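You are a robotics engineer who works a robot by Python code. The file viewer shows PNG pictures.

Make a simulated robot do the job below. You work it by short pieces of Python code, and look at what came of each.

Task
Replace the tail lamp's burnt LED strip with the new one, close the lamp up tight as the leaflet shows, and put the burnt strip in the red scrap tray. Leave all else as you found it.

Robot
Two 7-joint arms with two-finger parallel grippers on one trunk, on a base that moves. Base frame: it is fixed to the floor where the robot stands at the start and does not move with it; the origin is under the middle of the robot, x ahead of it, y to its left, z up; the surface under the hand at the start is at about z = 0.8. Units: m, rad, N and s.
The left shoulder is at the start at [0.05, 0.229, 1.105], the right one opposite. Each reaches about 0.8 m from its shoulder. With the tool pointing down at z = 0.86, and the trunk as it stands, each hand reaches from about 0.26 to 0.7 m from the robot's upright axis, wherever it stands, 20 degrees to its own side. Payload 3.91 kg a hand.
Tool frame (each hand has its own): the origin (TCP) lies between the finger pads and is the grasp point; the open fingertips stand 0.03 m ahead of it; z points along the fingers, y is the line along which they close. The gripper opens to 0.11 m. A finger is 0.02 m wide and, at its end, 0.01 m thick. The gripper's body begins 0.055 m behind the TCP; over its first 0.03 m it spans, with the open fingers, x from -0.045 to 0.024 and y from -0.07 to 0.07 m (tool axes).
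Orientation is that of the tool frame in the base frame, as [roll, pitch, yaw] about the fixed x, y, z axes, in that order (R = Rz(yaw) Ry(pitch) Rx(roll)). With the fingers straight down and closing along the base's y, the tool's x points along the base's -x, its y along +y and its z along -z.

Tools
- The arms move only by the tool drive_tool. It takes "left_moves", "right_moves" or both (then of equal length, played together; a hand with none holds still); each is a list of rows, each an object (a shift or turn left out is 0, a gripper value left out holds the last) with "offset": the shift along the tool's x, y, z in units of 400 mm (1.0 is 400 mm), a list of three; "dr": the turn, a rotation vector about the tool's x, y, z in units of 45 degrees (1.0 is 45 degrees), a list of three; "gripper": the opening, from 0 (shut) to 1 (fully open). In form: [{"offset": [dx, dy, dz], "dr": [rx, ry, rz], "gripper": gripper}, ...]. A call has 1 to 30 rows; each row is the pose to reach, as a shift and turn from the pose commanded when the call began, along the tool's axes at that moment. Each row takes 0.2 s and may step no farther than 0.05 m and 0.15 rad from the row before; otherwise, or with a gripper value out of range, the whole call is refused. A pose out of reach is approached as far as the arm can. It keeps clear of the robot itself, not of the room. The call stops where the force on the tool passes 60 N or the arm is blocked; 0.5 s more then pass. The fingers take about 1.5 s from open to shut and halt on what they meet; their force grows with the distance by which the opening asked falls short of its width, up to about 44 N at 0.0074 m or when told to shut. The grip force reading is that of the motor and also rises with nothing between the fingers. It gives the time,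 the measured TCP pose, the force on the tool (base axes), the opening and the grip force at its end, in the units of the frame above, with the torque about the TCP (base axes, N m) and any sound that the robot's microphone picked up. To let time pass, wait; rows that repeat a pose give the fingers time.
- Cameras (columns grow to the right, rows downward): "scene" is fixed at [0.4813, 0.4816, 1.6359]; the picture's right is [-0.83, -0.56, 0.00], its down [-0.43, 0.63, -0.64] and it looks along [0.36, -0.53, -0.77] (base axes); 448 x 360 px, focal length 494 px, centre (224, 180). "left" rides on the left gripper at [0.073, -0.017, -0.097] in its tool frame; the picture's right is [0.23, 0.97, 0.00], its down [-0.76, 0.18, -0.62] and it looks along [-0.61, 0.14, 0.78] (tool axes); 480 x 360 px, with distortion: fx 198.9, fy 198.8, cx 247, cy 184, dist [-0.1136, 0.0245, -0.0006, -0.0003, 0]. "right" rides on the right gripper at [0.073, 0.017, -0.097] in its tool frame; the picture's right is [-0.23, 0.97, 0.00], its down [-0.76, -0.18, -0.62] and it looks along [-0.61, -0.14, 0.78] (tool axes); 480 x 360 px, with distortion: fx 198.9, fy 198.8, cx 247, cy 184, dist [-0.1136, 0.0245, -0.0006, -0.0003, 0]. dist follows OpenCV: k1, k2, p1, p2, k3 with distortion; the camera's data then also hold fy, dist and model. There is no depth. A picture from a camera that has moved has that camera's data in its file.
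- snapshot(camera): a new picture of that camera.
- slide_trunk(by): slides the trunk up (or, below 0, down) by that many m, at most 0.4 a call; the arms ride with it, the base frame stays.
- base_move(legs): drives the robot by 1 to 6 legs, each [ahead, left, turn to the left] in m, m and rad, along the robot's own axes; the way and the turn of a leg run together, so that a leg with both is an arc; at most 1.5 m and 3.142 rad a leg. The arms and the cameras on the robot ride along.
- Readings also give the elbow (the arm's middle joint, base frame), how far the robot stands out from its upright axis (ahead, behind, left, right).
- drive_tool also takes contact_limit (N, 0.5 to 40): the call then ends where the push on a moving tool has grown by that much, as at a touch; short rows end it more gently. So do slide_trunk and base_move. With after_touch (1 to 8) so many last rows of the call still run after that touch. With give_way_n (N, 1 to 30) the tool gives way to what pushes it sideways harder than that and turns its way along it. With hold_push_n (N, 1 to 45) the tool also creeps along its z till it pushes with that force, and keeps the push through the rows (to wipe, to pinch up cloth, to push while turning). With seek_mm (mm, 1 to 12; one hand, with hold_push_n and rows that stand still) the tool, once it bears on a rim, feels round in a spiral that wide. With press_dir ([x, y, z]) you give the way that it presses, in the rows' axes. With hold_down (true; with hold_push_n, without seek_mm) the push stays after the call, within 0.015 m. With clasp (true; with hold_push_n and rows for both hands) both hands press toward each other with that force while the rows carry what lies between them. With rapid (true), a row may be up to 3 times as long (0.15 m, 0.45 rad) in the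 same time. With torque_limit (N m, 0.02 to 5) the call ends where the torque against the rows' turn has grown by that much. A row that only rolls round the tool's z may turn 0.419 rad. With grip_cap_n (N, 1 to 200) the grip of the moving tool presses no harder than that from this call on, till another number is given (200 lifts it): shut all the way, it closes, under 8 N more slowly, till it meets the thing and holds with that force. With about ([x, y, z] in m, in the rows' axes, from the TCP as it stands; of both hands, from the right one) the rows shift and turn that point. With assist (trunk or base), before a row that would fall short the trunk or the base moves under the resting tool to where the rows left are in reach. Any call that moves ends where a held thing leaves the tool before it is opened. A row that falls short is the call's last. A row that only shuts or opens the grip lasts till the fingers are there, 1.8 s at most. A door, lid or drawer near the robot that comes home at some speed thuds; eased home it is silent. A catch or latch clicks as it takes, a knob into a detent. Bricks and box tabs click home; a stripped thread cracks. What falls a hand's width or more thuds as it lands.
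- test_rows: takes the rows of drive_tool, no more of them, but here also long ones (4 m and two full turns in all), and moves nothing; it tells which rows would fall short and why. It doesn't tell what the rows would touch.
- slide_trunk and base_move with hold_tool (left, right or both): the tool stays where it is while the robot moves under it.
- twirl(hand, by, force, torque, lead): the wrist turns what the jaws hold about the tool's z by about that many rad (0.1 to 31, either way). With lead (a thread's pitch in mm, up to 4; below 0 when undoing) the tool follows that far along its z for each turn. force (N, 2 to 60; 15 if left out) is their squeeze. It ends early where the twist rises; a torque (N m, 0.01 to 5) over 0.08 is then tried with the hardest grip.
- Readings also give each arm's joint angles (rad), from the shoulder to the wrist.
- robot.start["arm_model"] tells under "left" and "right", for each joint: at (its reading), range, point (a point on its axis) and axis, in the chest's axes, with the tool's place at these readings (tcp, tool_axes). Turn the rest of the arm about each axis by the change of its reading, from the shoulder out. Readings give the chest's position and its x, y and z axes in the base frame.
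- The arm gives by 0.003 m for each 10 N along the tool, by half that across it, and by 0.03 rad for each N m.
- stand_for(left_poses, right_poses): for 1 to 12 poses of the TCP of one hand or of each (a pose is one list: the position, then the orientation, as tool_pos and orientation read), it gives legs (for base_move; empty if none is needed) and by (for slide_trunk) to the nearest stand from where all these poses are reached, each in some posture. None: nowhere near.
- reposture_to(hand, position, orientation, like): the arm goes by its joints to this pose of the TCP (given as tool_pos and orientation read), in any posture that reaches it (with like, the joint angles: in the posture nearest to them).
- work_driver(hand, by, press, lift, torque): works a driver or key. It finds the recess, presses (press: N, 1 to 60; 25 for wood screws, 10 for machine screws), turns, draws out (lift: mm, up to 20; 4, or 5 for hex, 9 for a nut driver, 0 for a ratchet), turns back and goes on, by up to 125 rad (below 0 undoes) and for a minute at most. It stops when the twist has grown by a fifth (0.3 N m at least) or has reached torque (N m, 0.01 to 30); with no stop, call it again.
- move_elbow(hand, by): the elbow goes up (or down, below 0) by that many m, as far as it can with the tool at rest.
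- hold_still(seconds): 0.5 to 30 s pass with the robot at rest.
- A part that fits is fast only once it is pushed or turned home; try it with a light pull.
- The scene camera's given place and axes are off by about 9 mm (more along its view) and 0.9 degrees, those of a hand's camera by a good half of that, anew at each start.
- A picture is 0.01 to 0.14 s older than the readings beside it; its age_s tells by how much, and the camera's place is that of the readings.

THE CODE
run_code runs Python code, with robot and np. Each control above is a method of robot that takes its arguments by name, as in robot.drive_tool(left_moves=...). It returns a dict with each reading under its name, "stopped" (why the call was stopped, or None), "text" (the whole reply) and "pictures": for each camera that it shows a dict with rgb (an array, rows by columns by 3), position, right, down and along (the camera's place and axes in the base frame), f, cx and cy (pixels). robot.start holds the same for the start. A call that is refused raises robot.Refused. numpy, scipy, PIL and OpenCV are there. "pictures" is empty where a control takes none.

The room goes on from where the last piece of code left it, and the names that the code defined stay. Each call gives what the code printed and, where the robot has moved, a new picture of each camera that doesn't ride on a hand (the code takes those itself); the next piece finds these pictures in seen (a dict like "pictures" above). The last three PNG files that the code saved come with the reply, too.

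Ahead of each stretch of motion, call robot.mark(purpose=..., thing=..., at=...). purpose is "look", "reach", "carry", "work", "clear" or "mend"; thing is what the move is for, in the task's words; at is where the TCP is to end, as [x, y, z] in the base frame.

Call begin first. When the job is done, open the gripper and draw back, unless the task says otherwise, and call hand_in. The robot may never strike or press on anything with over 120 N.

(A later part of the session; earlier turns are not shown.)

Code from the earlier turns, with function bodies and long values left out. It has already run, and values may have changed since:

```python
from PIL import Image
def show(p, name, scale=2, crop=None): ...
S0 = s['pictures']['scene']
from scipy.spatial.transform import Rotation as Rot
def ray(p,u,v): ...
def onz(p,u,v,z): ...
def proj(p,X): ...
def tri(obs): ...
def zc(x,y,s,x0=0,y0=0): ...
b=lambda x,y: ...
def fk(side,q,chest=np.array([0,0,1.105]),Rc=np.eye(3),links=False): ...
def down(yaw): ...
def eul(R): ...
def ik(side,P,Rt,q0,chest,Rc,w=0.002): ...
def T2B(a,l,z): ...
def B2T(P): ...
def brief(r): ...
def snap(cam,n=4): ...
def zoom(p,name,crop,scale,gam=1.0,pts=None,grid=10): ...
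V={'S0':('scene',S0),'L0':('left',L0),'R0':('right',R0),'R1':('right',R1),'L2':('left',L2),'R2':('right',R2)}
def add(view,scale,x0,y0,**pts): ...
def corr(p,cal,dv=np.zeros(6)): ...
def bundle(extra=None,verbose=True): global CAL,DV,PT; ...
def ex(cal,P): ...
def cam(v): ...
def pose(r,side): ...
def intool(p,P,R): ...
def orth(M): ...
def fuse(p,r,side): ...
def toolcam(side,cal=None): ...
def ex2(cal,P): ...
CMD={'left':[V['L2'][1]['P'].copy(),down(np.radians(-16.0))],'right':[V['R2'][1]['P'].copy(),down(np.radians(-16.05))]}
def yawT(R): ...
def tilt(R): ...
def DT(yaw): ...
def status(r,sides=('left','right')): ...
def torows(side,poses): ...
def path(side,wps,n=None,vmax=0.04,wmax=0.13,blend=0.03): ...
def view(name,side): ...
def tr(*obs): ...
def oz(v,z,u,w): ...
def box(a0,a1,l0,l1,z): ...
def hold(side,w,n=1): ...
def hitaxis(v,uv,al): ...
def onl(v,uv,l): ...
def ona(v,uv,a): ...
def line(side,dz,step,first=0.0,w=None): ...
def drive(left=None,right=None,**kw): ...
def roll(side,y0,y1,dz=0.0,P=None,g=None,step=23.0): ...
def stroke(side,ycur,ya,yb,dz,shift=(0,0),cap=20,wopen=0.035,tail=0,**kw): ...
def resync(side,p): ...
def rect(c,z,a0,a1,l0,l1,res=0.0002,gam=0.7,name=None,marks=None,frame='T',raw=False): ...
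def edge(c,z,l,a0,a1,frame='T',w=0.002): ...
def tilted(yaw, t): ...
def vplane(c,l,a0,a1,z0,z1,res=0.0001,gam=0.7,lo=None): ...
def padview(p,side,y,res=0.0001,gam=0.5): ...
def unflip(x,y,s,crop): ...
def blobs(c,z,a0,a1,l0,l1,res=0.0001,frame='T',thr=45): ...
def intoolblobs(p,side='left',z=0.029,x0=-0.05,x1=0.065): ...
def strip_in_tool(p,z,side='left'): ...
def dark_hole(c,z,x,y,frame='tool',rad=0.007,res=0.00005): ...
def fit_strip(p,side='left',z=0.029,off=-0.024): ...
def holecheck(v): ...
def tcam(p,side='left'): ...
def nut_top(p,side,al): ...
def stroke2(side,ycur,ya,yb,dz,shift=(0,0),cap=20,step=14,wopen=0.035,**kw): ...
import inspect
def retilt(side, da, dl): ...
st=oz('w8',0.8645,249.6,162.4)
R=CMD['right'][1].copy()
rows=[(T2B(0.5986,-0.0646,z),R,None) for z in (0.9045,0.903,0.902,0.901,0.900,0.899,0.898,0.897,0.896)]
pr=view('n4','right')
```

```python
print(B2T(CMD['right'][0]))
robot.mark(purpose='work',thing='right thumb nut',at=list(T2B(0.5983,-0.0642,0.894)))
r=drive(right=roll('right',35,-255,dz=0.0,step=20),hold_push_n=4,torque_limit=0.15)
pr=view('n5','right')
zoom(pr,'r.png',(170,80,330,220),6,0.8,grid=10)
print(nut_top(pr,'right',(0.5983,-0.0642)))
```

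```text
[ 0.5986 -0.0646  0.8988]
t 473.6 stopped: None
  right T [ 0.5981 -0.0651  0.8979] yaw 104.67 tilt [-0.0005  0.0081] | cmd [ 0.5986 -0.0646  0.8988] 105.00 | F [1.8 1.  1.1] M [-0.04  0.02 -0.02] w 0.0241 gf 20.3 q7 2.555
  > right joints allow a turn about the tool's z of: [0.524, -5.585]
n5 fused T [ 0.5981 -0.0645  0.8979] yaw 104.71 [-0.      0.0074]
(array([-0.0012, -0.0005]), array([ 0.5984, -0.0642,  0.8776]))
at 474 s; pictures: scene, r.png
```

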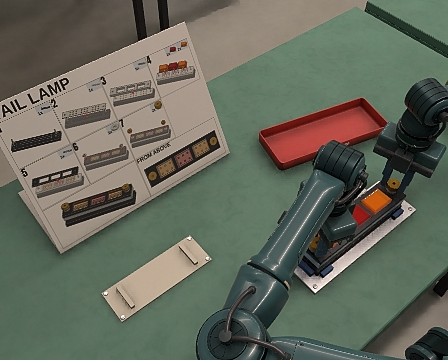

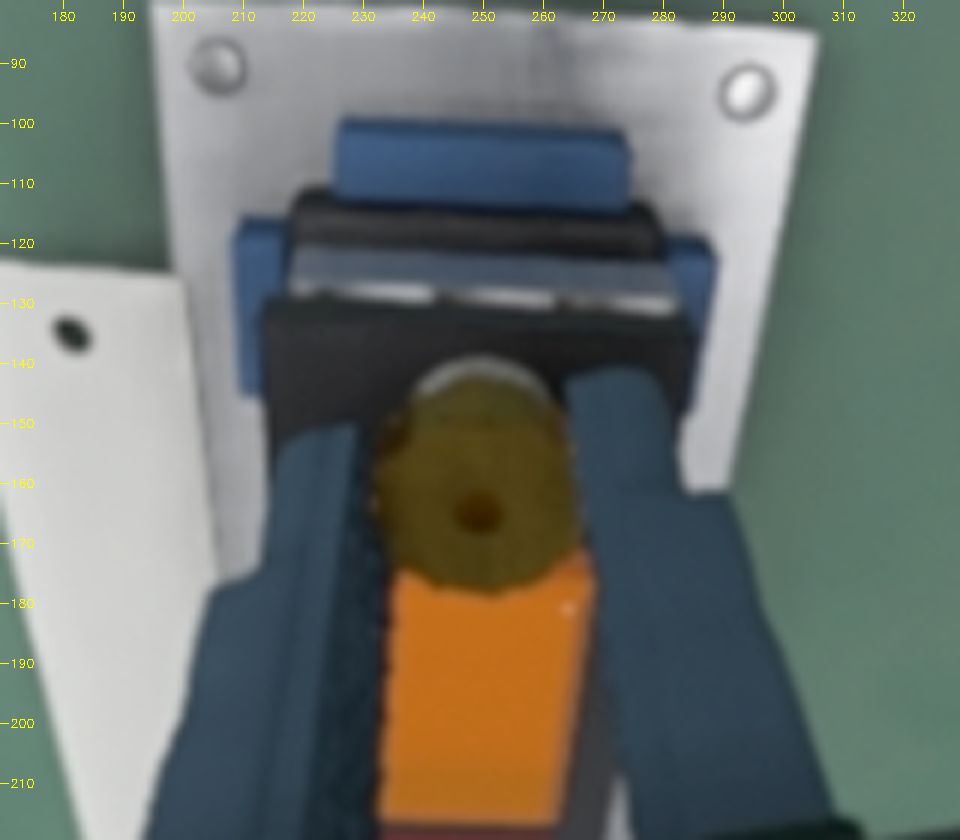

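```python
c=B2T(CMD['right'][0]); CMD['right'][0]=T2B(c[0],c[1],0.8979)
for i in range(3):
    r=stroke('right',-255,35,-255,-0.0008,shift=(0,0),torque_limit=0.12)
    pr=view('n6_%d'%i,'right'); print(nut_top(pr,'right',(0.5983,-0.0642)))
    if r['stopped']: break
zoom(pr,'r.png',(170,80,330,220),6,0.8,grid=10)
p=snap('scene',4); zoom(p,'s.png',(280,140,448,310),5,0.8)
```

```text
regrip F [-0.1  0.5 -0.4] w 0.0248
t 481.5 stopped: None
  right T [ 0.5972 -0.0639  0.8954] yaw 104.73 tilt [-0.0003 -0.0011] | cmd [ 0.5986 -0.0646  0.8971] 105.00 | F [-0.3  0.6  0.3] M [ 0.03 -0.01 -0.01] w 0.0248 gf 16.9 q7 2.58
  > right joints allow a turn about the tool's z of: [0.524, -5.585]
n6_0 fused T [ 0.5974 -0.0641  0.8952] yaw 104.72 [ 0.0008 -0.0014]
(array([-0.0025, -0.0006]), array([ 0.5976, -0.0642,  0.8772]))
  regrip F [ 0.1 -0.3  0.3] w 0.0248
t 489.4 stopped: None
  right T [ 0.5986 -0.0644  0.8934] yaw 104.79 tilt [-0.0023 -0.0016] | cmd [ 0.5986 -0.0646  0.8963] 105.00 | F [0.1 0.3 0.7] M [-0.02  0.   -0.02] w 0.0248 gf 16.9 q7 2.58
  > right joints allow a turn about the tool's z of: [0.524, -5.585]
n6_1 fused T [ 0.5981 -0.0641  0.8938] yaw 104.77 [-0.0016 -0.0016]
(array([-0.0025, -0.0009]), array([ 0.5984, -0.0642,  0.8759]))
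  regrip F [-0.5  0.2  0.3] w 0.0243
t 497.3 stopped: None
  right T [ 0.5983 -0.0645  0.8929] yaw 104.84 tilt [0.0006 0.0002] | cmd [ 0.5986 -0.0646  0.8955] 105.00 | F [1.  0.5 0.7] M [ 0.03 -0.03  0.07] w 0.0234 gf 20.1 q7 2.58
  > right joints allow a turn about the tool's z of: [0.524, -5.585]
n6_2 fused T [ 0.5985 -0.0646  0.8934] yaw 104.84 [ 0.0004 -0.0004]
(array([-0.0025, -0.0007]), array([ 0.5987, -0.0642,  0.8747]))
at 497 s; pictures: scene, r.png, s.png
```

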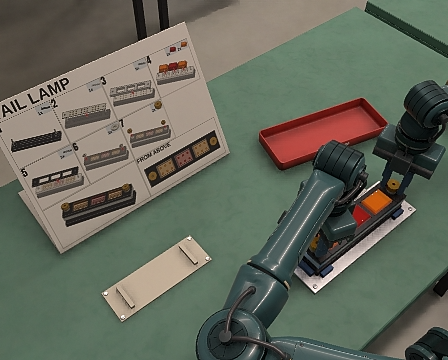

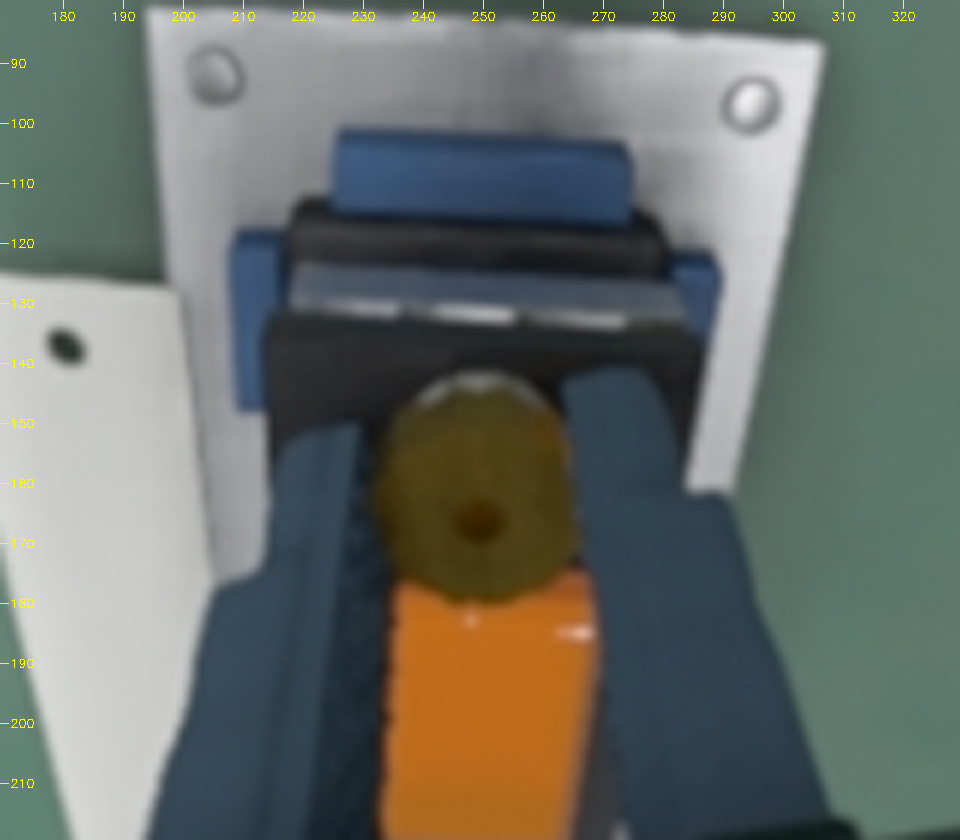

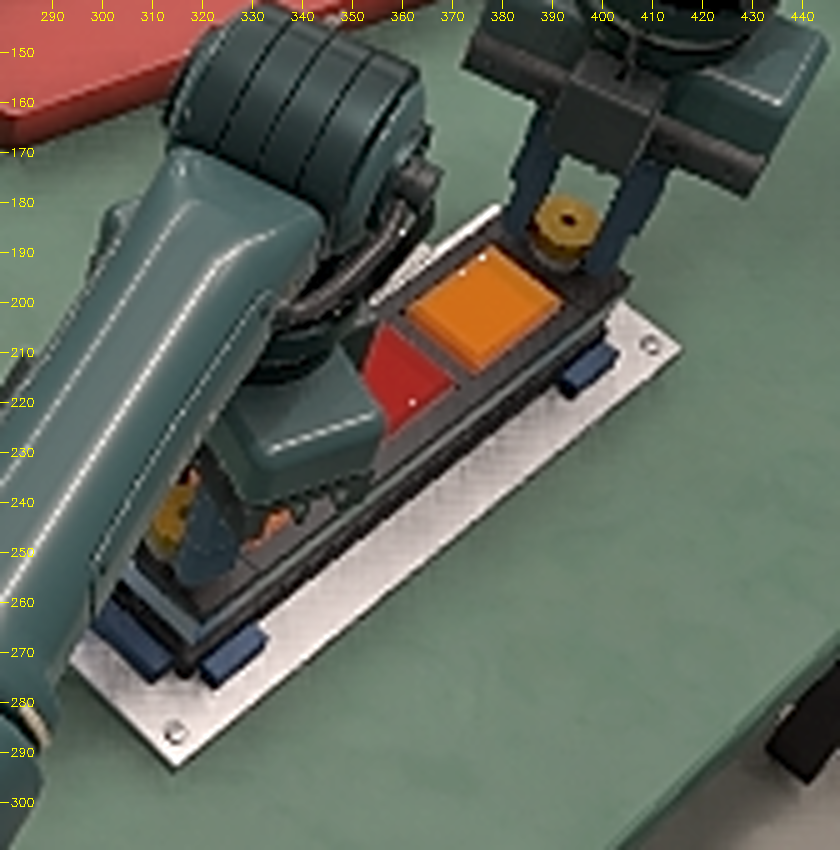

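```python
c=B2T(CMD['right'][0]); CMD['right'][0]=T2B(c[0],c[1],0.8931)
def stroke3(side,ycur,ya,yb,z0,cap=20,step=23,wopen=0.035,al=None,**kw):
    c=B2T(CMD[side][0]); al=c[:2] if al is None else al
    P=T2B(al[0],al[1],z0); P0=CMD[side][0].copy()
    rr=roll(side,ycur,ya,P=P); n=len(rr)
    rr=[(P0+(P-P0)*min(1,(i+1)/2),R,g) for i,(_,R,g) in enumerate(rr)]
    rows=hold(side,wopen)+rr+[(P,DT(ya),0.0)]
    r=drive(**{side:rows},grip_cap_n=cap,quiet=True)
    assert r['stopped'] is None, r['stopped']
    print('  regrip F',B2T(r[side+'_ft_force']).round(1),'w',r[side+'_width'],'z %.4f'%pose(r,side)[0][2])
    return drive(**{side:roll(side,ya,yb,dz=(yb-ya)/360*0.001,step=step)},**kw)
for i,z in enumerate((0.8963,0.8955)):
    r=stroke3('right',-255,35,-255,z,torque_limit=0.12)
    pr=view('n7_%d'%i,'right'); print(nut_top(pr,'right',(0.5983,-0.0642)))
    if r['stopped']: break
zoom(pr,'r.png',(170,80,330,220),6,0.8,grid=10)
p=snap('scene',4); zoom(p,'s.png',(280,140,448,310),5,0.8)
```

```text
regrip F [0.4 0.7 0.3] w 0.0252 z 0.8974
t 507.2 stopped: stopped in row 14 (right hand): the torque grew by the amount asked; the commanded pose is now the measured one
  right T [ 0.5981 -0.0648  0.8953] yaw 118.77 tilt [ 0.0024 -0.001 ] | cmd [ 0.5981 -0.0648  0.8953] 118.77 | F [ 0.2 -0.4  0.9] M [ 0.    0.   -0.06] w 0.0234 gf 21.0 q7 2.337
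  > right joints allow a turn about the tool's z of: [0.698, -5.236]
  > stopped in row 14 (right hand): the torque grew by the amount asked; the commanded pose is now the measured one
n7_0 fused T [ 0.598  -0.0646  0.8958] yaw 118.86 [ 0.0019 -0.0002]
(array([-0.0002, -0.0002]), array([ 0.5981, -0.0642,  0.8736]))
at 507 s; pictures: scene, r.png, s.png
```

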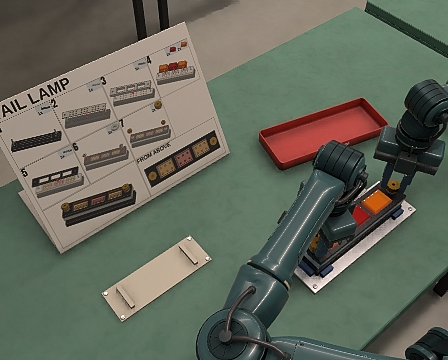

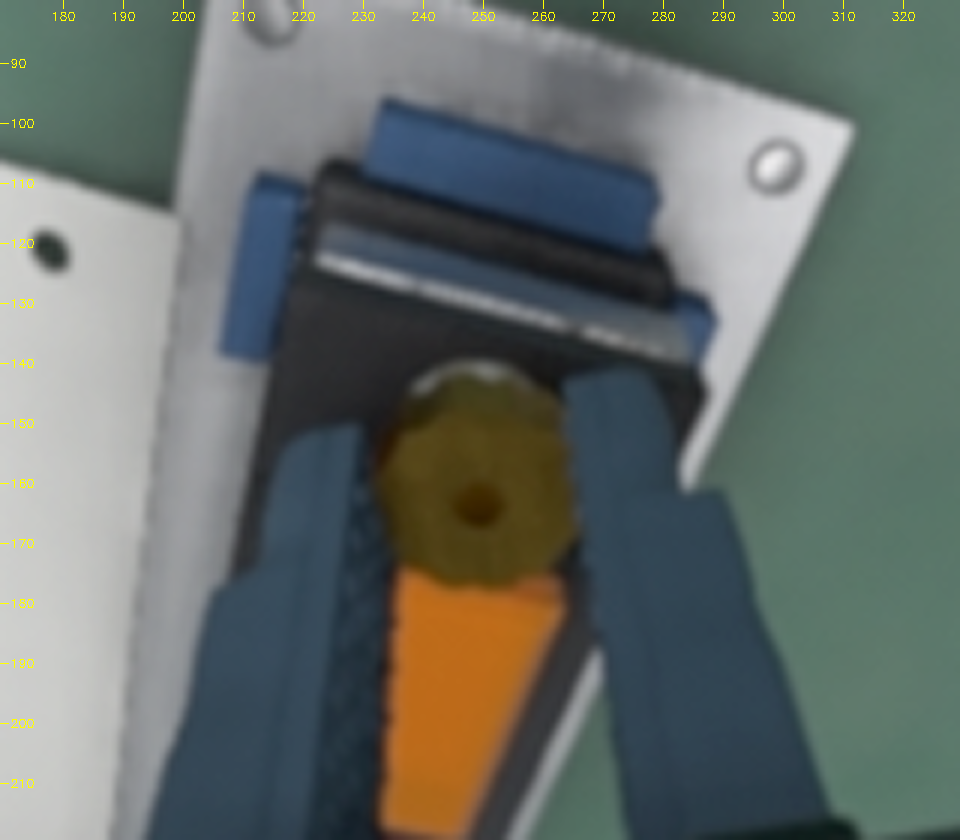

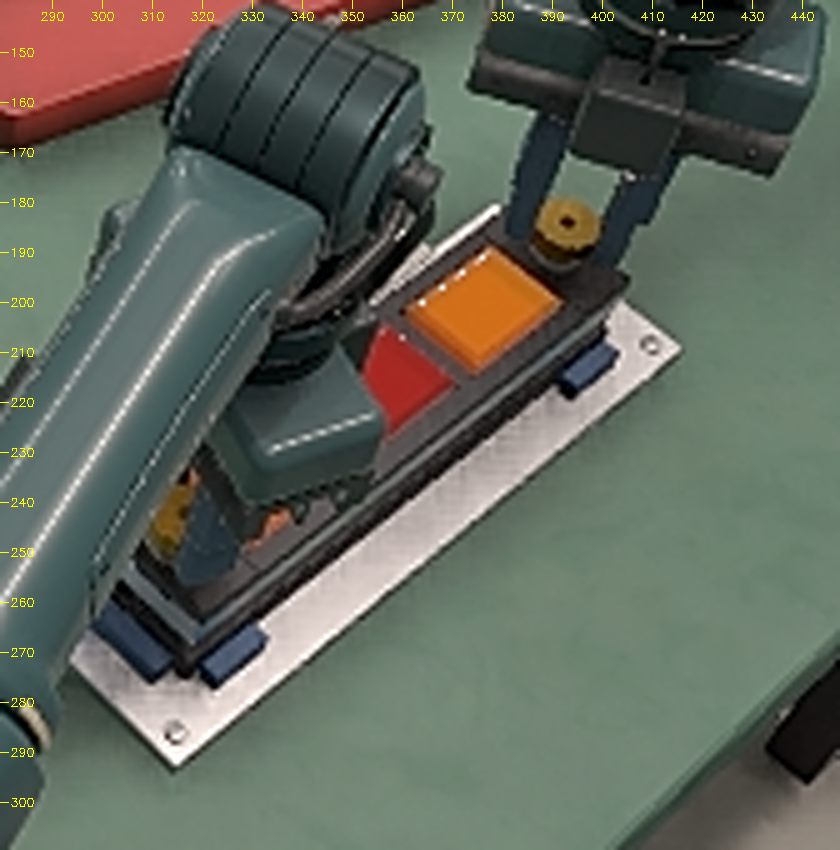

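```python
for k,(s,p_) in V.items():
    print(k,s,B2T(p_['P']),'%.0f'%yawT(p_['R']))
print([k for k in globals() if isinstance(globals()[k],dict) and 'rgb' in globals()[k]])
```

```text
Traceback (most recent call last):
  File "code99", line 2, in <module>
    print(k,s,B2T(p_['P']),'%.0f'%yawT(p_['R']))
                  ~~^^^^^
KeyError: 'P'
at 507 s; pictures: none, as the robot has not moved
```

```python
for k,(s,p_) in V.items():
    if 'P' in p_: print(k,s,B2T(p_['P']),'%.0f'%yawT(p_['R']))
    else: print(k,s,'cam',B2T(np.array(p_['position'])))
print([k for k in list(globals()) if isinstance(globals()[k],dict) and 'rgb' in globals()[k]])
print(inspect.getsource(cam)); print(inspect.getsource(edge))
```

```text
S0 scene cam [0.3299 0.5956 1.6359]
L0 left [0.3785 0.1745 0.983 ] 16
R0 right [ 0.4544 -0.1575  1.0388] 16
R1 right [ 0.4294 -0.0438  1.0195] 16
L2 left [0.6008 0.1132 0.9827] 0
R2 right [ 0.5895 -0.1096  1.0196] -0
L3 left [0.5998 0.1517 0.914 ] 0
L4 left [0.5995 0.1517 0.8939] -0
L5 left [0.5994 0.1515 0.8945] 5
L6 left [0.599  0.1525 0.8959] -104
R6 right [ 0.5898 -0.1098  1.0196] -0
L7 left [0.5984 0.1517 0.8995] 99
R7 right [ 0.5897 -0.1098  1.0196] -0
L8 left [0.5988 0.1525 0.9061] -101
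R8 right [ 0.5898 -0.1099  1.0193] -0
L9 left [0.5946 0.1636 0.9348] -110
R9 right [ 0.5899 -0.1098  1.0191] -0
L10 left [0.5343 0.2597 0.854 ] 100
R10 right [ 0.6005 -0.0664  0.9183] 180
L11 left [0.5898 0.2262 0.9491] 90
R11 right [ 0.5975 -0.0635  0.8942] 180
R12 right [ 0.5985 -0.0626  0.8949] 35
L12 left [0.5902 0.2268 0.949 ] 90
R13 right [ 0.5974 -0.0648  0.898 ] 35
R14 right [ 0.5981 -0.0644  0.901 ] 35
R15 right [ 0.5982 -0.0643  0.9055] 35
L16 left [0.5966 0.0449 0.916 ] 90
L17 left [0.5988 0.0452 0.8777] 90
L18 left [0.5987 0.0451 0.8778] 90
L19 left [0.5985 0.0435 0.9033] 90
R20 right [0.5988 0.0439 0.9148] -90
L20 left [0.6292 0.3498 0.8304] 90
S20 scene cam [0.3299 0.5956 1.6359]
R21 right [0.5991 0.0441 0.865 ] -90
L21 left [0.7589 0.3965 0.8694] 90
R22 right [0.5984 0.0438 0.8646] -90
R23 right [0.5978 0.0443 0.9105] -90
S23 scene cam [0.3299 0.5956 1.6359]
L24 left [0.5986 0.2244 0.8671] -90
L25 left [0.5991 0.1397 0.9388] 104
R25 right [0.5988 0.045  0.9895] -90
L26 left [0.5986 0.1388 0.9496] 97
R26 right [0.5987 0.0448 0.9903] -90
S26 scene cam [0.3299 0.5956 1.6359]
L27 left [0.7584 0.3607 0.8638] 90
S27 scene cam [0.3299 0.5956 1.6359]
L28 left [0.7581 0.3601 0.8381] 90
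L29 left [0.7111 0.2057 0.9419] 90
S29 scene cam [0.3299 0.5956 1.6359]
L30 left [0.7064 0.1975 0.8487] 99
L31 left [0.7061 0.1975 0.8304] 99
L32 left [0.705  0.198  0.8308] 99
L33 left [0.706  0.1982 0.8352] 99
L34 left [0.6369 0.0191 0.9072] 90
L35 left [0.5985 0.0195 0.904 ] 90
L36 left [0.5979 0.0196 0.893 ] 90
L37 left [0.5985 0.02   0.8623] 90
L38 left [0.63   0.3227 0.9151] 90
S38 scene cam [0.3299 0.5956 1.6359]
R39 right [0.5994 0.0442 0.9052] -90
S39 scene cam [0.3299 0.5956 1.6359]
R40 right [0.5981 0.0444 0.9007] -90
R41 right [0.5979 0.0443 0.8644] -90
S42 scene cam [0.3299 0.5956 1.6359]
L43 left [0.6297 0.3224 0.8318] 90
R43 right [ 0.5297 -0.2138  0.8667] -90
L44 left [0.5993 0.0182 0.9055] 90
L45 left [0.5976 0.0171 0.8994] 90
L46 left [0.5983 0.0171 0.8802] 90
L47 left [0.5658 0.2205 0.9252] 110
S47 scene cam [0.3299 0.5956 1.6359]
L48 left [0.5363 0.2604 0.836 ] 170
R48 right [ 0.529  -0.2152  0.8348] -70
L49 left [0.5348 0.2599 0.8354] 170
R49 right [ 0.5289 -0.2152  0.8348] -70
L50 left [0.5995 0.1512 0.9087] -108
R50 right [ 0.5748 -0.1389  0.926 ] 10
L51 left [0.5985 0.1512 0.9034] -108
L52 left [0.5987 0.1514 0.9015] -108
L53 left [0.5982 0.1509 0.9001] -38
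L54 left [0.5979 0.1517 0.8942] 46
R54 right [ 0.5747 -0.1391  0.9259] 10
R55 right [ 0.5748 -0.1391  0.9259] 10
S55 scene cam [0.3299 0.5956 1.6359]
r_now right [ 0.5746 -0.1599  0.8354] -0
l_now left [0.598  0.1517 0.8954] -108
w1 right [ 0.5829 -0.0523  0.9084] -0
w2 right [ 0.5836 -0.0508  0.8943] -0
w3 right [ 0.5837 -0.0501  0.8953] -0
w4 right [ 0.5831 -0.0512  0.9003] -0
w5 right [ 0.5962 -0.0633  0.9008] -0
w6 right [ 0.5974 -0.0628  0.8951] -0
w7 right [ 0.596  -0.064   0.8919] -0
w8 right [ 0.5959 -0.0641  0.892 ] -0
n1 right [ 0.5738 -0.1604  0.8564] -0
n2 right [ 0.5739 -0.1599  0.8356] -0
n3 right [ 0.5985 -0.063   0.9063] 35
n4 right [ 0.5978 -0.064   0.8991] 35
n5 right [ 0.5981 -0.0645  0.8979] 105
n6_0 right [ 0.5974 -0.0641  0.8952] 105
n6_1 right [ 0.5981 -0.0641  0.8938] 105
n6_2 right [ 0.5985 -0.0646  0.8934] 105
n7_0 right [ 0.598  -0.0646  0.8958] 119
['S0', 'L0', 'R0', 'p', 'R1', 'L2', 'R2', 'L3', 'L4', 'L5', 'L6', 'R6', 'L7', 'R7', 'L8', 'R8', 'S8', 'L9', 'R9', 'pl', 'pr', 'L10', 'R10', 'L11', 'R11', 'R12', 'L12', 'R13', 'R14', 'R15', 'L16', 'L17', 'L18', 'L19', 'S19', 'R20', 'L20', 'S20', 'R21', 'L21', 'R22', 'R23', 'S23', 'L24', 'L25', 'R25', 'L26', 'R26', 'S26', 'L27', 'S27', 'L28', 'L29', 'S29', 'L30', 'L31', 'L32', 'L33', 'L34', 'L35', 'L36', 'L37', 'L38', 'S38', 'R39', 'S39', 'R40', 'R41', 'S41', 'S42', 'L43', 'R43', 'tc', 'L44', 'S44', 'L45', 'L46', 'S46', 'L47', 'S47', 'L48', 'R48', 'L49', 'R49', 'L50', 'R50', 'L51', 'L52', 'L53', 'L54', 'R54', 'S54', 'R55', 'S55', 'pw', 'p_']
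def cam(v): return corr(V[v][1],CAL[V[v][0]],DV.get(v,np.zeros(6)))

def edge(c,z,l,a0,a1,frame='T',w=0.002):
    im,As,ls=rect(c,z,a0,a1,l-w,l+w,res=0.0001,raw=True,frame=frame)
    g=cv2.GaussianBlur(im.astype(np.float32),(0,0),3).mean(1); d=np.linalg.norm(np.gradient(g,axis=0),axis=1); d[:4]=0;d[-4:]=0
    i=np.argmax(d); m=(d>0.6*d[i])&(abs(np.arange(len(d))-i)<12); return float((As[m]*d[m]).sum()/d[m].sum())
at 507 s; pictures: none, as the robot has not moved
```

```python
p=snap('scene',12)
A=zoom(S0,None,(370,170,420,225),10,0.7); B=zoom(p,None,(370,170,420,225),10,0.7)
Image.fromarray(np.hstack([A,B])).save('c1.png')
A=zoom(S0,None,(290,230,345,290),9,0.7); B=zoom(p,None,(290,230,345,290),9,0.7)
Image.fromarray(np.hstack([A,B])).save('c2.png')
for k in ('R11','R12','R13'):
    print(k,nut_top(V[k][1],'right',(0.5983,-0.0642)))
pl=view('l_b','left')
for k in ('L4','L5','L6','L54','l_now','l_b'):
    try: print(k,nut_top(V[k][1],'left',(0.5985,0.1518)))
    except Exception as e: print(k,e)
```

```text
R11 (array([0.0013, 0.002 ]), array([ 0.5981, -0.0655,  0.8712]))
R12 (array([-0.0001, -0.0003]), array([ 0.5978, -0.0631,  0.8745]))
R13 (array([-0.0023, -0.0005]), array([ 0.5984, -0.0645,  0.8779]))
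l_b fused T [0.5985 0.1528 0.8947] yaw -108.08 [ 0.0011 -0.0011]
L4 (array([0.0008, 0.0002]), array([0.5985, 0.1518, 0.8723]))
L5 (array([0.0009, 0.0003]), array([0.5985, 0.1517, 0.8724]))
L6 (array([-0.0018,  0.0005]), array([0.5992, 0.1518, 0.876 ]))
L54 (array([-0.0008,  0.    ]), array([0.5981, 0.152 , 0.8725]))
l_now (array([-0.0005,  0.0002]), array([0.598 , 0.1518, 0.8746]))
l_b (array([-0.0009,  0.0002]), array([0.5985, 0.1518, 0.8725]))
at 507 s; pictures: c1.png, c2.png
```

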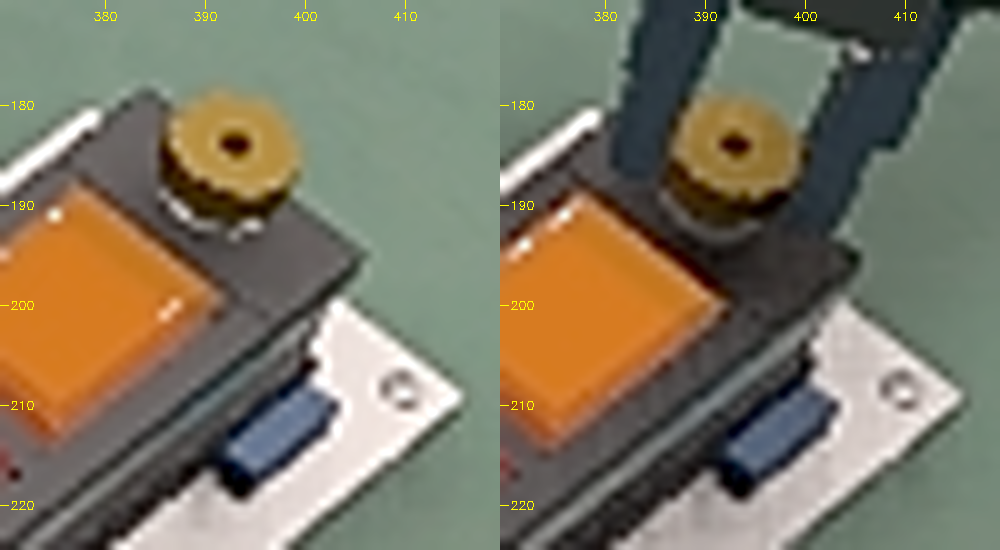

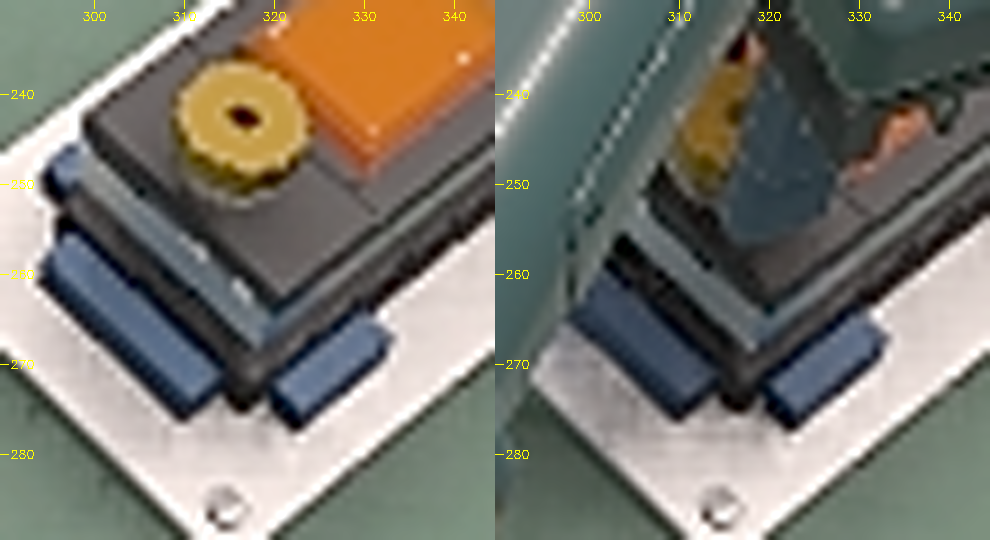

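```python
yc=yawT(CMD['right'][1])-360
r=stroke3('right',yc,35,-255,0.8950,cap=28,step=14,al=(0.5985,-0.0645),torque_limit=0.18)
pr=view('n8','right'); print(nut_top(pr,'right',(0.5983,-0.0642)))
zoom(pr,'r.png',(170,80,330,220),6,0.8,grid=10)
p=snap('scene',12)
A=zoom(S0,None,(370,170,420,225),10,0.7); B=zoom(p,None,(370,170,420,225),10,0.7)
Image.fromarray(np.hstack([A,B])).save('c1.png')
A=zoom(S0,None,(290,230,345,290),9,0.7); B=zoom(p,None,(290,230,345,290),9,0.7)
Image.fromarray(np.hstack([A,B])).save('c2.png')
```

```text
regrip F [-0.4  0.3 -0.1] w 0.024 z 0.8962
t 514.2 stopped: stopped in row 6 (right hand): the torque grew by the amount asked; the commanded pose is now the measured one
  right T [ 0.5978 -0.0644  0.8961] yaw -23.34 tilt [ 0.0043 -0.0001] | cmd [ 0.5978 -0.0644  0.8961] -23.34 | F [ 0.4 -0.1  0.1] M [-0.03 -0.01 -0.12] w 0.0237 gf 26.2 q7 -1.438
  > right joints allow a turn about the tool's z of: [4.538, -1.571]
  > stopped in row 6 (right hand): the torque grew by the amount asked; the commanded pose is now the measured one
n8 fused T [ 0.5985 -0.064   0.8962] yaw -23.34 [ 0.0043 -0.0003]
(array([ 0.0006, -0.0002]), array([ 0.5983, -0.0641,  0.8737]))
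at 514 s; pictures: scene, r.png, c1.png, c2.png
```

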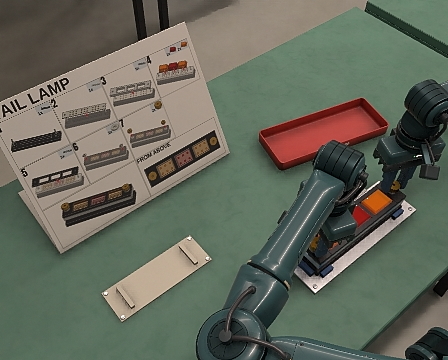

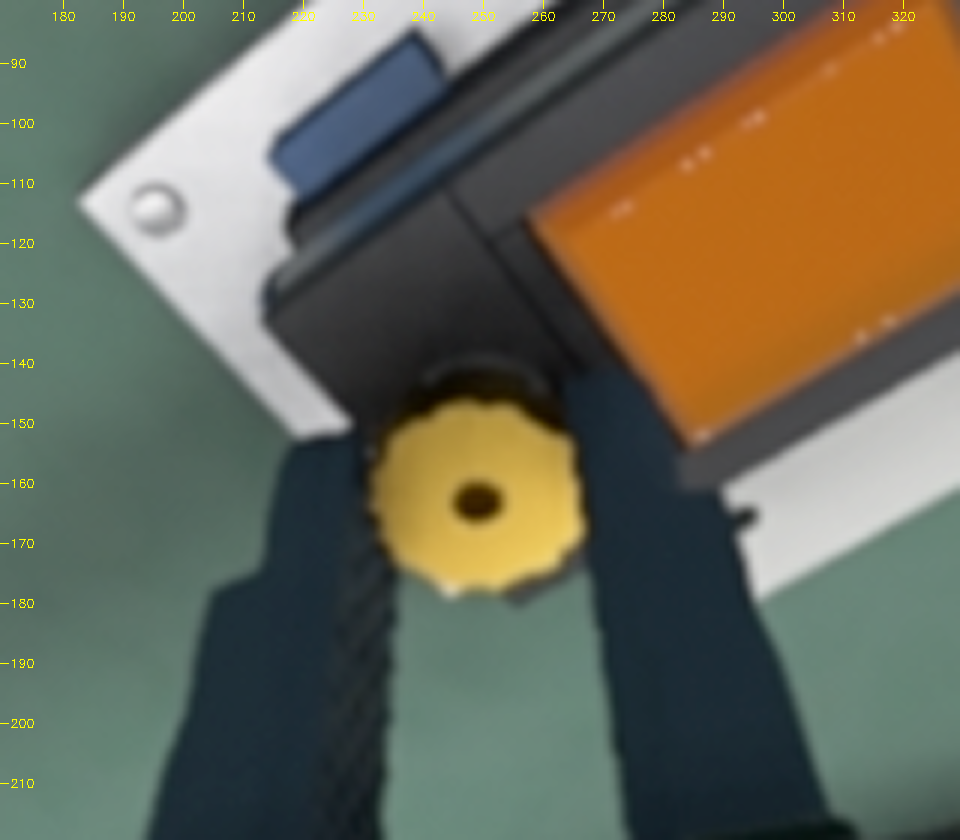

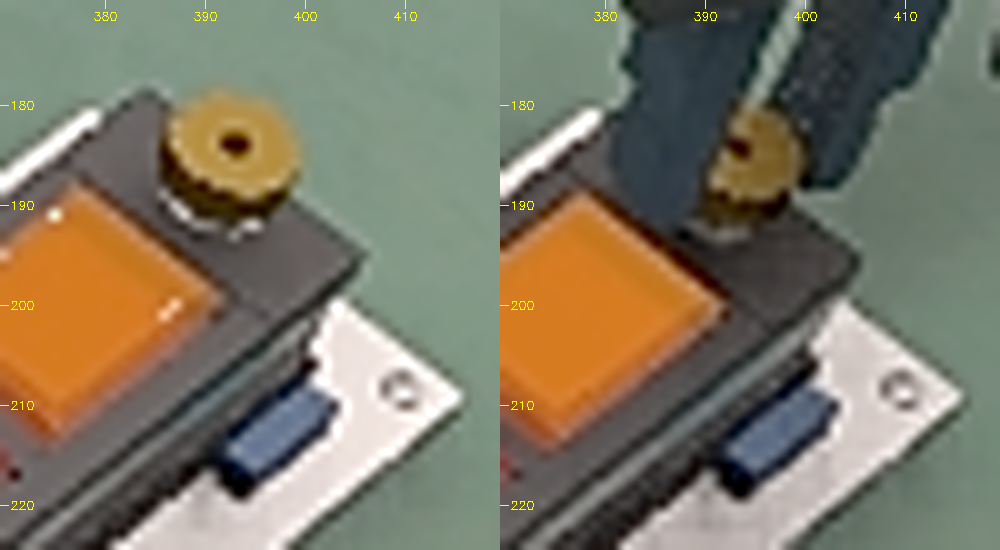

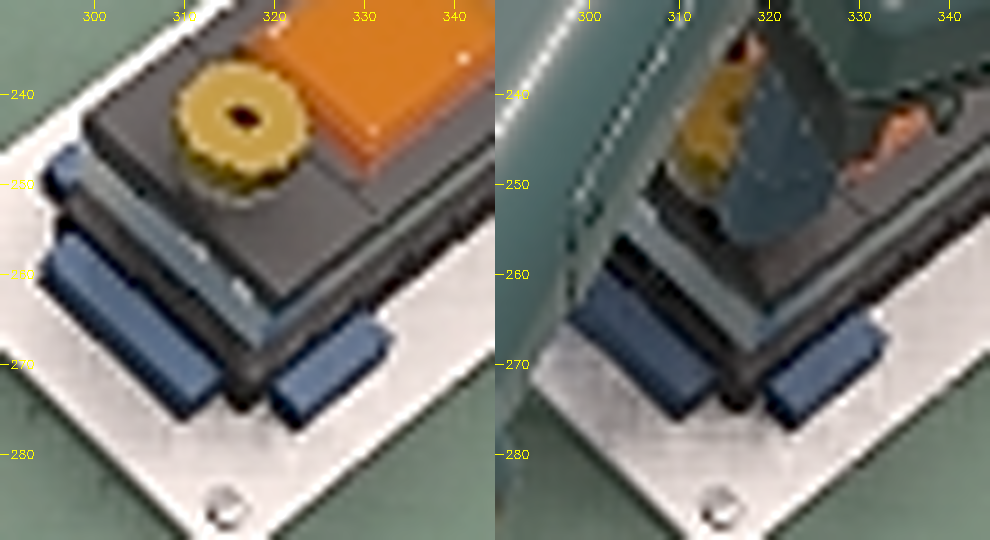

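```python
robot.mark(purpose='work',thing='left thumb nut',at=list(T2B(0.5985,0.152,0.894)))
rows=[(P,R,0.0) for P,R,g in roll('left',252,100,dz=-0.0004,step=10)]
r=drive(left=rows,grip_cap_n=28,torque_limit=0.2)
status(r,['right'])
pl=view('l_c','left'); print(nut_top(pl,'left',(0.5985,0.1518)))
```

```text
t 517.9 stopped: None
  left T [0.5994 0.1519 0.8949] yaw 99.63 tilt [-0.0024 -0.0014] | cmd [0.5977 0.1517 0.8952] 100.00 | F [-1.5 -2.2  0.3] M [0.04 0.   0.06] w 0.0248 gf 25.8 q7 -0.094
  > left joints allow a turn about the tool's z of: [2.793, -3.142]
t 517.9 stopped: None
  right T [ 0.5978 -0.0644  0.8961] yaw -23.28 tilt [ 0.003  -0.0006] | cmd [ 0.5978 -0.0644  0.8961] -23.34 | F [1.4 0.9 0.2] M [-0.01  0.02 -0.03] w 0.0237 gf 25.4 q7 -1.442
  > left joints allow a turn about the tool's z of: [2.793, -3.142]
l_c fused T [0.5993 0.1518 0.8953] yaw 99.61 [-0.0019 -0.0006]
(array([-0.0022,  0.0005]), array([0.5992, 0.1521, 0.8763]))
at 518 s; pictures: scene
```

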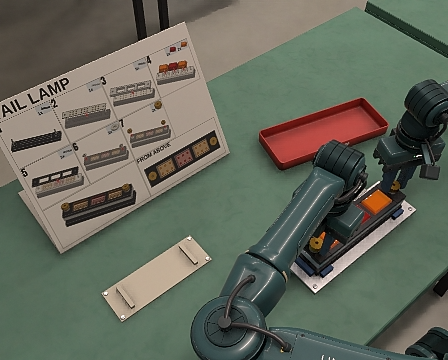

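```python
c=B2T(CMD['left'][0])
rows=roll('left',100,-38,dz=-0.0004,step=10,P=T2B(0.5982,0.1517,c[2]))
r=drive(left=rows,torque_limit=0.2)
status(r,['right'])
pl=view('l_d','left'); print(nut_top(pl,'left',(0.5985,0.1518)))
zoom(pl,'l.png',(170,80,330,220),6,0.8,grid=10)
p=snap('scene',12)
A=zoom(S0,None,(370,170,420,225),10,0.7); B=zoom(p,None,(370,170,420,225),10,0.7)
Image.fromarray(np.hstack([A,B])).save('c1.png')
A=zoom(S0,None,(290,230,345,290),9,0.7); B=zoom(p,None,(290,230,345,290),9,0.7)
Image.fromarray(np.hstack([A,B])).save('c2.png')
```

```text
t 521.2 stopped: None
  left T [0.5981 0.1518 0.8942] yaw -37.83 tilt [-0.0035  0.002 ] | cmd [0.5982 0.1517 0.8948] -38.00 | F [-0.2 -1.5  0.2] M [-0.03  0.01  0.18] w 0.0248 gf 26.1 q7 -2.484
  > left joints allow a turn about the tool's z of: [0.524, -5.585]
t 521.2 stopped: None
  right T [ 0.5978 -0.0644  0.8961] yaw -23.28 tilt [ 0.003  -0.0006] | cmd [ 0.5978 -0.0644  0.8961] -23.34 | F [ 0.3  0.1 -0.2] M [ 0.01 -0.01 -0.03] w 0.0237 gf 26.1 q7 -1.442
  > left joints allow a turn about the tool's z of: [0.524, -5.585]
l_d fused T [0.5983 0.1514 0.8948] yaw -37.86 [-0.0031  0.0018]
(array([-0.0009,  0.0001]), array([0.5983, 0.1513, 0.874 ]))
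at 521 s; pictures: scene, l.png, c1.png, c2.png
```

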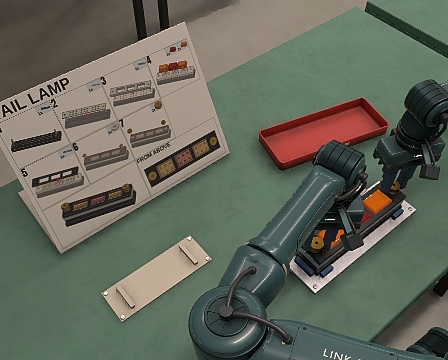

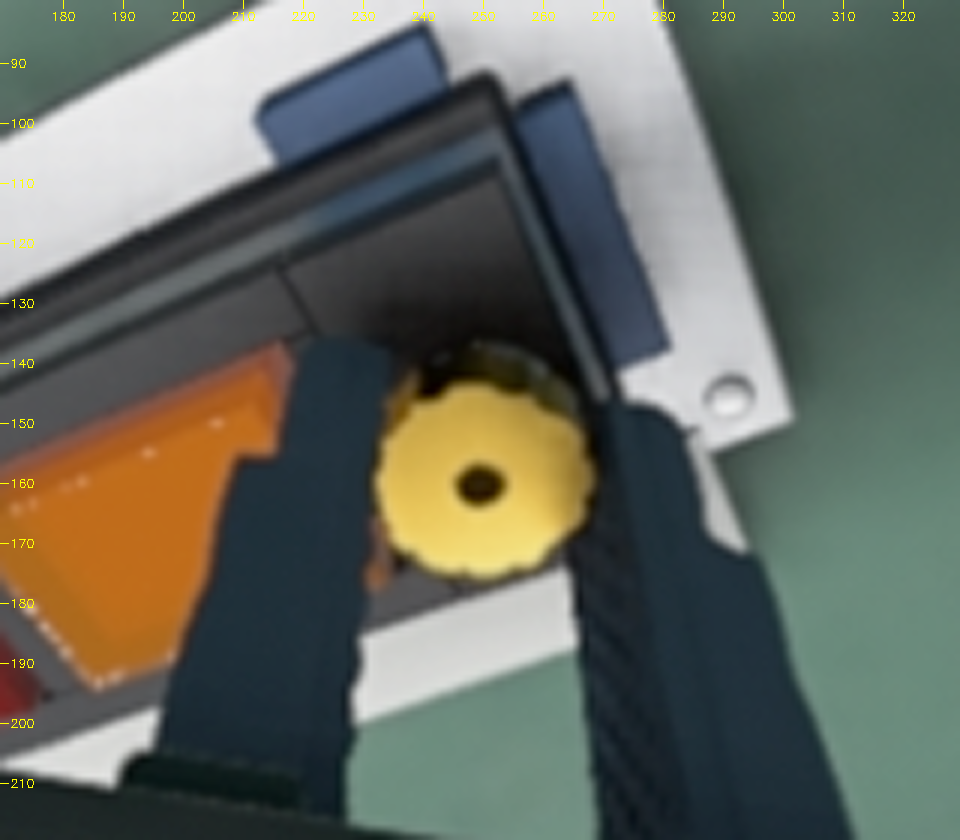

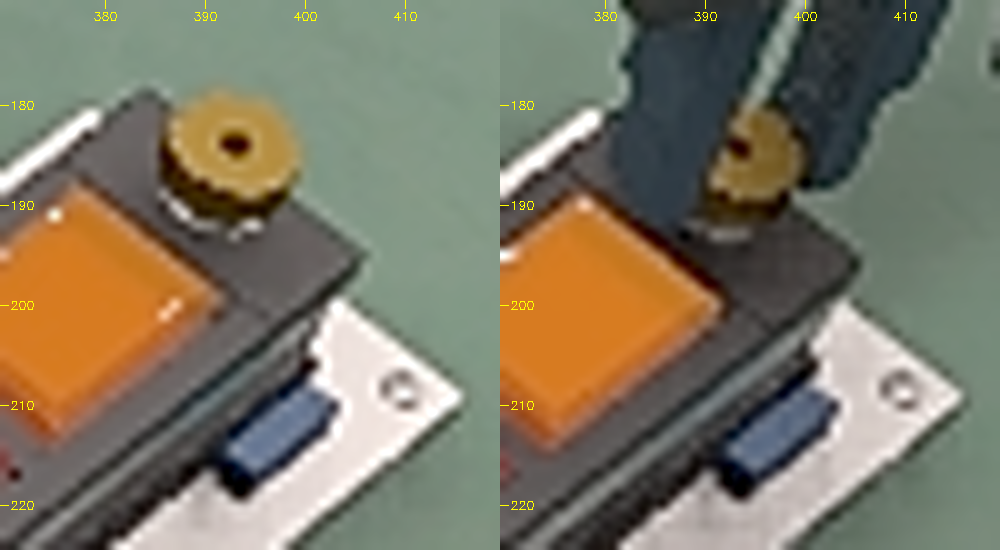

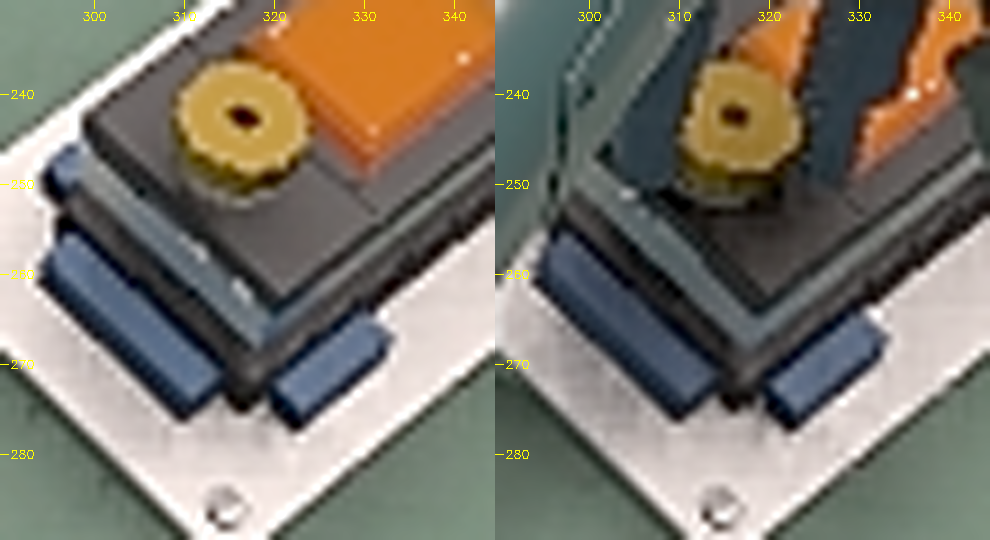

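```python
robot.mark(purpose='work',thing='right thumb nut',at=list(T2B(0.5983,-0.0643,0.8958)))
y0=yawT(CMD['right'][1])
rows=roll('right',y0,y0-150,dz=-0.0004,step=6)
r=drive(right=rows,torque_limit=0.33)
status(r,['left'])
pr=view('n9','right'); print(nut_top(pr,'right',(0.5983,-0.0642)))
zoom(pr,'r.png',(170,80,330,220),6,0.8,grid=10)
print(r['text'])
```

```text
t 525.3 stopped: stopped in row 15 (right hand): the torque grew by the amount asked; the commanded pose is now the measured one
  right T [ 0.5981 -0.0654  0.8951] yaw -99.66 tilt [-0.0004  0.0011] | cmd [ 0.5981 -0.0654  0.8951] -99.66 | F [ 0.2  0.7 -0.1] M [-0.01 -0.01 -0.14] w 0.0237 gf 26.0 q7 -0.117
  > right joints allow a turn about the tool's z of: [3.142, -2.793]
  > stopped in row 15 (right hand): the torque grew by the amount asked; the commanded pose is now the measured one
t 525.3 stopped: stopped in row 15 (right hand): the torque grew by the amount asked; the commanded pose is now the measured one
  left T [0.5981 0.1518 0.8942] yaw -38.12 tilt [-0.0035  0.002 ] | cmd [0.5982 0.1517 0.8948] -38.00 | F [0.  0.6 0.8] M [ 0.04 -0.02  0.08] w 0.0248 gf 26.5 q7 -2.485
  > right joints allow a turn about the tool's z of: [3.142, -2.793]
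  > stopped in row 15 (right hand): the torque grew by the amount asked; the commanded pose is now the measured one
n9 fused T [ 0.5976 -0.0649  0.8956] yaw -99.66 [0.0007 0.0019]
(array([-0.0025,  0.006 ]), array([ 0.6039, -0.0658,  0.8778]))
t: 525.3
left_tool_pos: [0.6168, -0.0189, 0.8942]
left_orientation: [-3.141, -0.004, 2.197]
left_ft_force: [0.2, 0.6, 0.8]
left_wrist_torque: [0.03, -0.03, 0.08]
left_width: 0.0248
left_grasp_force: 26.5
left_joint angles: [1.431, 0.6, -1.524, 1.922, -1.688, 1.585, -2.485]
left_elbow: [0.6053, 0.2794, 1.0845]
right_tool_pos: [0.5569, -0.2277, 0.8951]
right_orientation: [-3.141, -0.001, 1.123]
right_ft_force: [0.4, 0.6, -0.1]
right_wrist_torque: [-0.01, -0.01, -0.14]
right_width: 0.0237
right_grasp_force: 26.0
right_joint angles: [1.319, 0.63, -1.388, 1.943, -1.747, 1.672, -0.117]
right_elbow: [0.3802, -0.4696, 1.0565]
right joints allow a turn about the tool's z of: [3.142, -2.793]
trunk travel left (down, up): [-0.34, 0.163]
robot x, y, heading: [0.1933, -0.0042, -0.283]
stands out: [0.467, 0.295, 0.446, 0.458]
chest position: [0.1958, -0.0053, 1.1182]
chest axes: [[0.961, -0.2764, 0.0], [0.2764, 0.961, 0.0], [0.0, 0.0, 1.0]]
stopped in row 15 (right hand): the torque grew by the amount asked; the commanded pose is now the measured one
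at 525 s; pictures: scene, r.png
```

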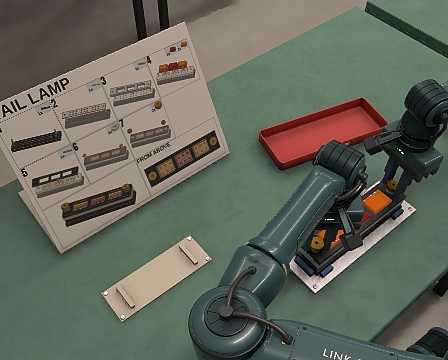

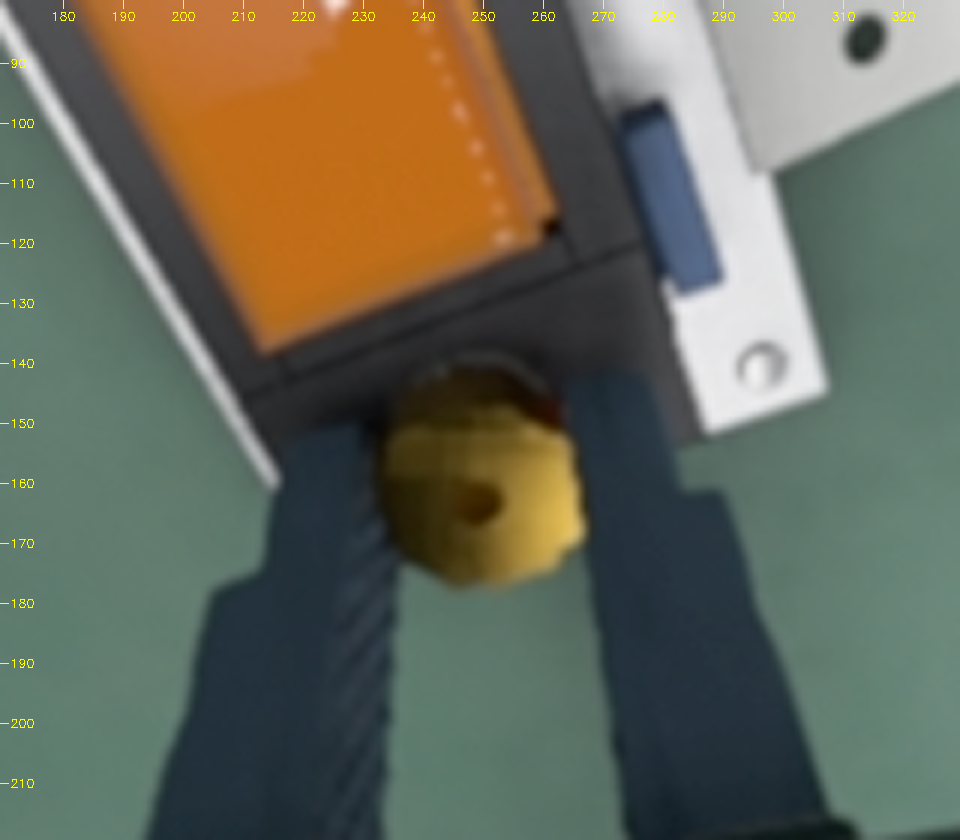

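```python
robot.mark(purpose='work',thing='left thumb nut',at=list(T2B(0.5983,0.1517,0.8944)))
r=stroke3('left',-38,60,-55,0.8947,cap=28,step=6,al=(0.5983,0.1516),torque_limit=0.32)
status(r,['right'])
pl=view('l_e','left'); print(nut_top(pl,'left',(0.5985,0.1518)))
zoom(pl,'l.png',(170,80,330,220),6,0.8,grid=10)
p=snap('scene',12)
A=zoom(S0,None,(290,170,420,290),4,0.7); B=zoom(p,None,(290,170,420,290),4,0.7)
Image.fromarray(np.hstack([A,B])).save('c1.png')
```

```text
regrip F [-0.2  0.   0. ] w 0.0244 z 0.8945
t 531.5 stopped: stopped in row 11 (left hand): the torque grew by the amount asked; the commanded pose is now the measured one
  left T [0.5985 0.1516 0.8943] yaw 8.23 tilt [0.0039 0.0012] | cmd [0.5985 0.1516 0.8943] 8.23 | F [ 0.4 -1.  -0.3] M [ 0.    0.02 -0.09] w 0.0244 gf 26.8 q7 -1.681
  > left joints allow a turn about the tool's z of: [1.222, -4.712]
  > stopped in row 11 (left hand): the torque grew by the amount asked; the commanded pose is now the measured one
t 531.5 stopped: stopped in row 11 (left hand): the torque grew by the amount asked; the commanded pose is now the measured one
  right T [ 0.598  -0.0653  0.8951] yaw -99.26 tilt [-0.0001  0.0031] | cmd [ 0.5981 -0.0654  0.8951] -99.66 | F [-0.4  0.4  0.1] M [ 0.01  0.02 -0.02] w 0.0237 gf 25.7 q7 -0.124
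  > left joints allow a turn about the tool's z of: [1.222, -4.712]
  > stopped in row 11 (left hand): the torque grew by the amount asked; the commanded pose is now the measured one
l_e fused T [0.5983 0.1511 0.895 ] yaw 8.26 [0.0045 0.0014]
(array([-0.0003,  0.0002]), array([0.5987, 0.1514, 0.8729]))
at 532 s; pictures: scene, l.png, c1.png
```

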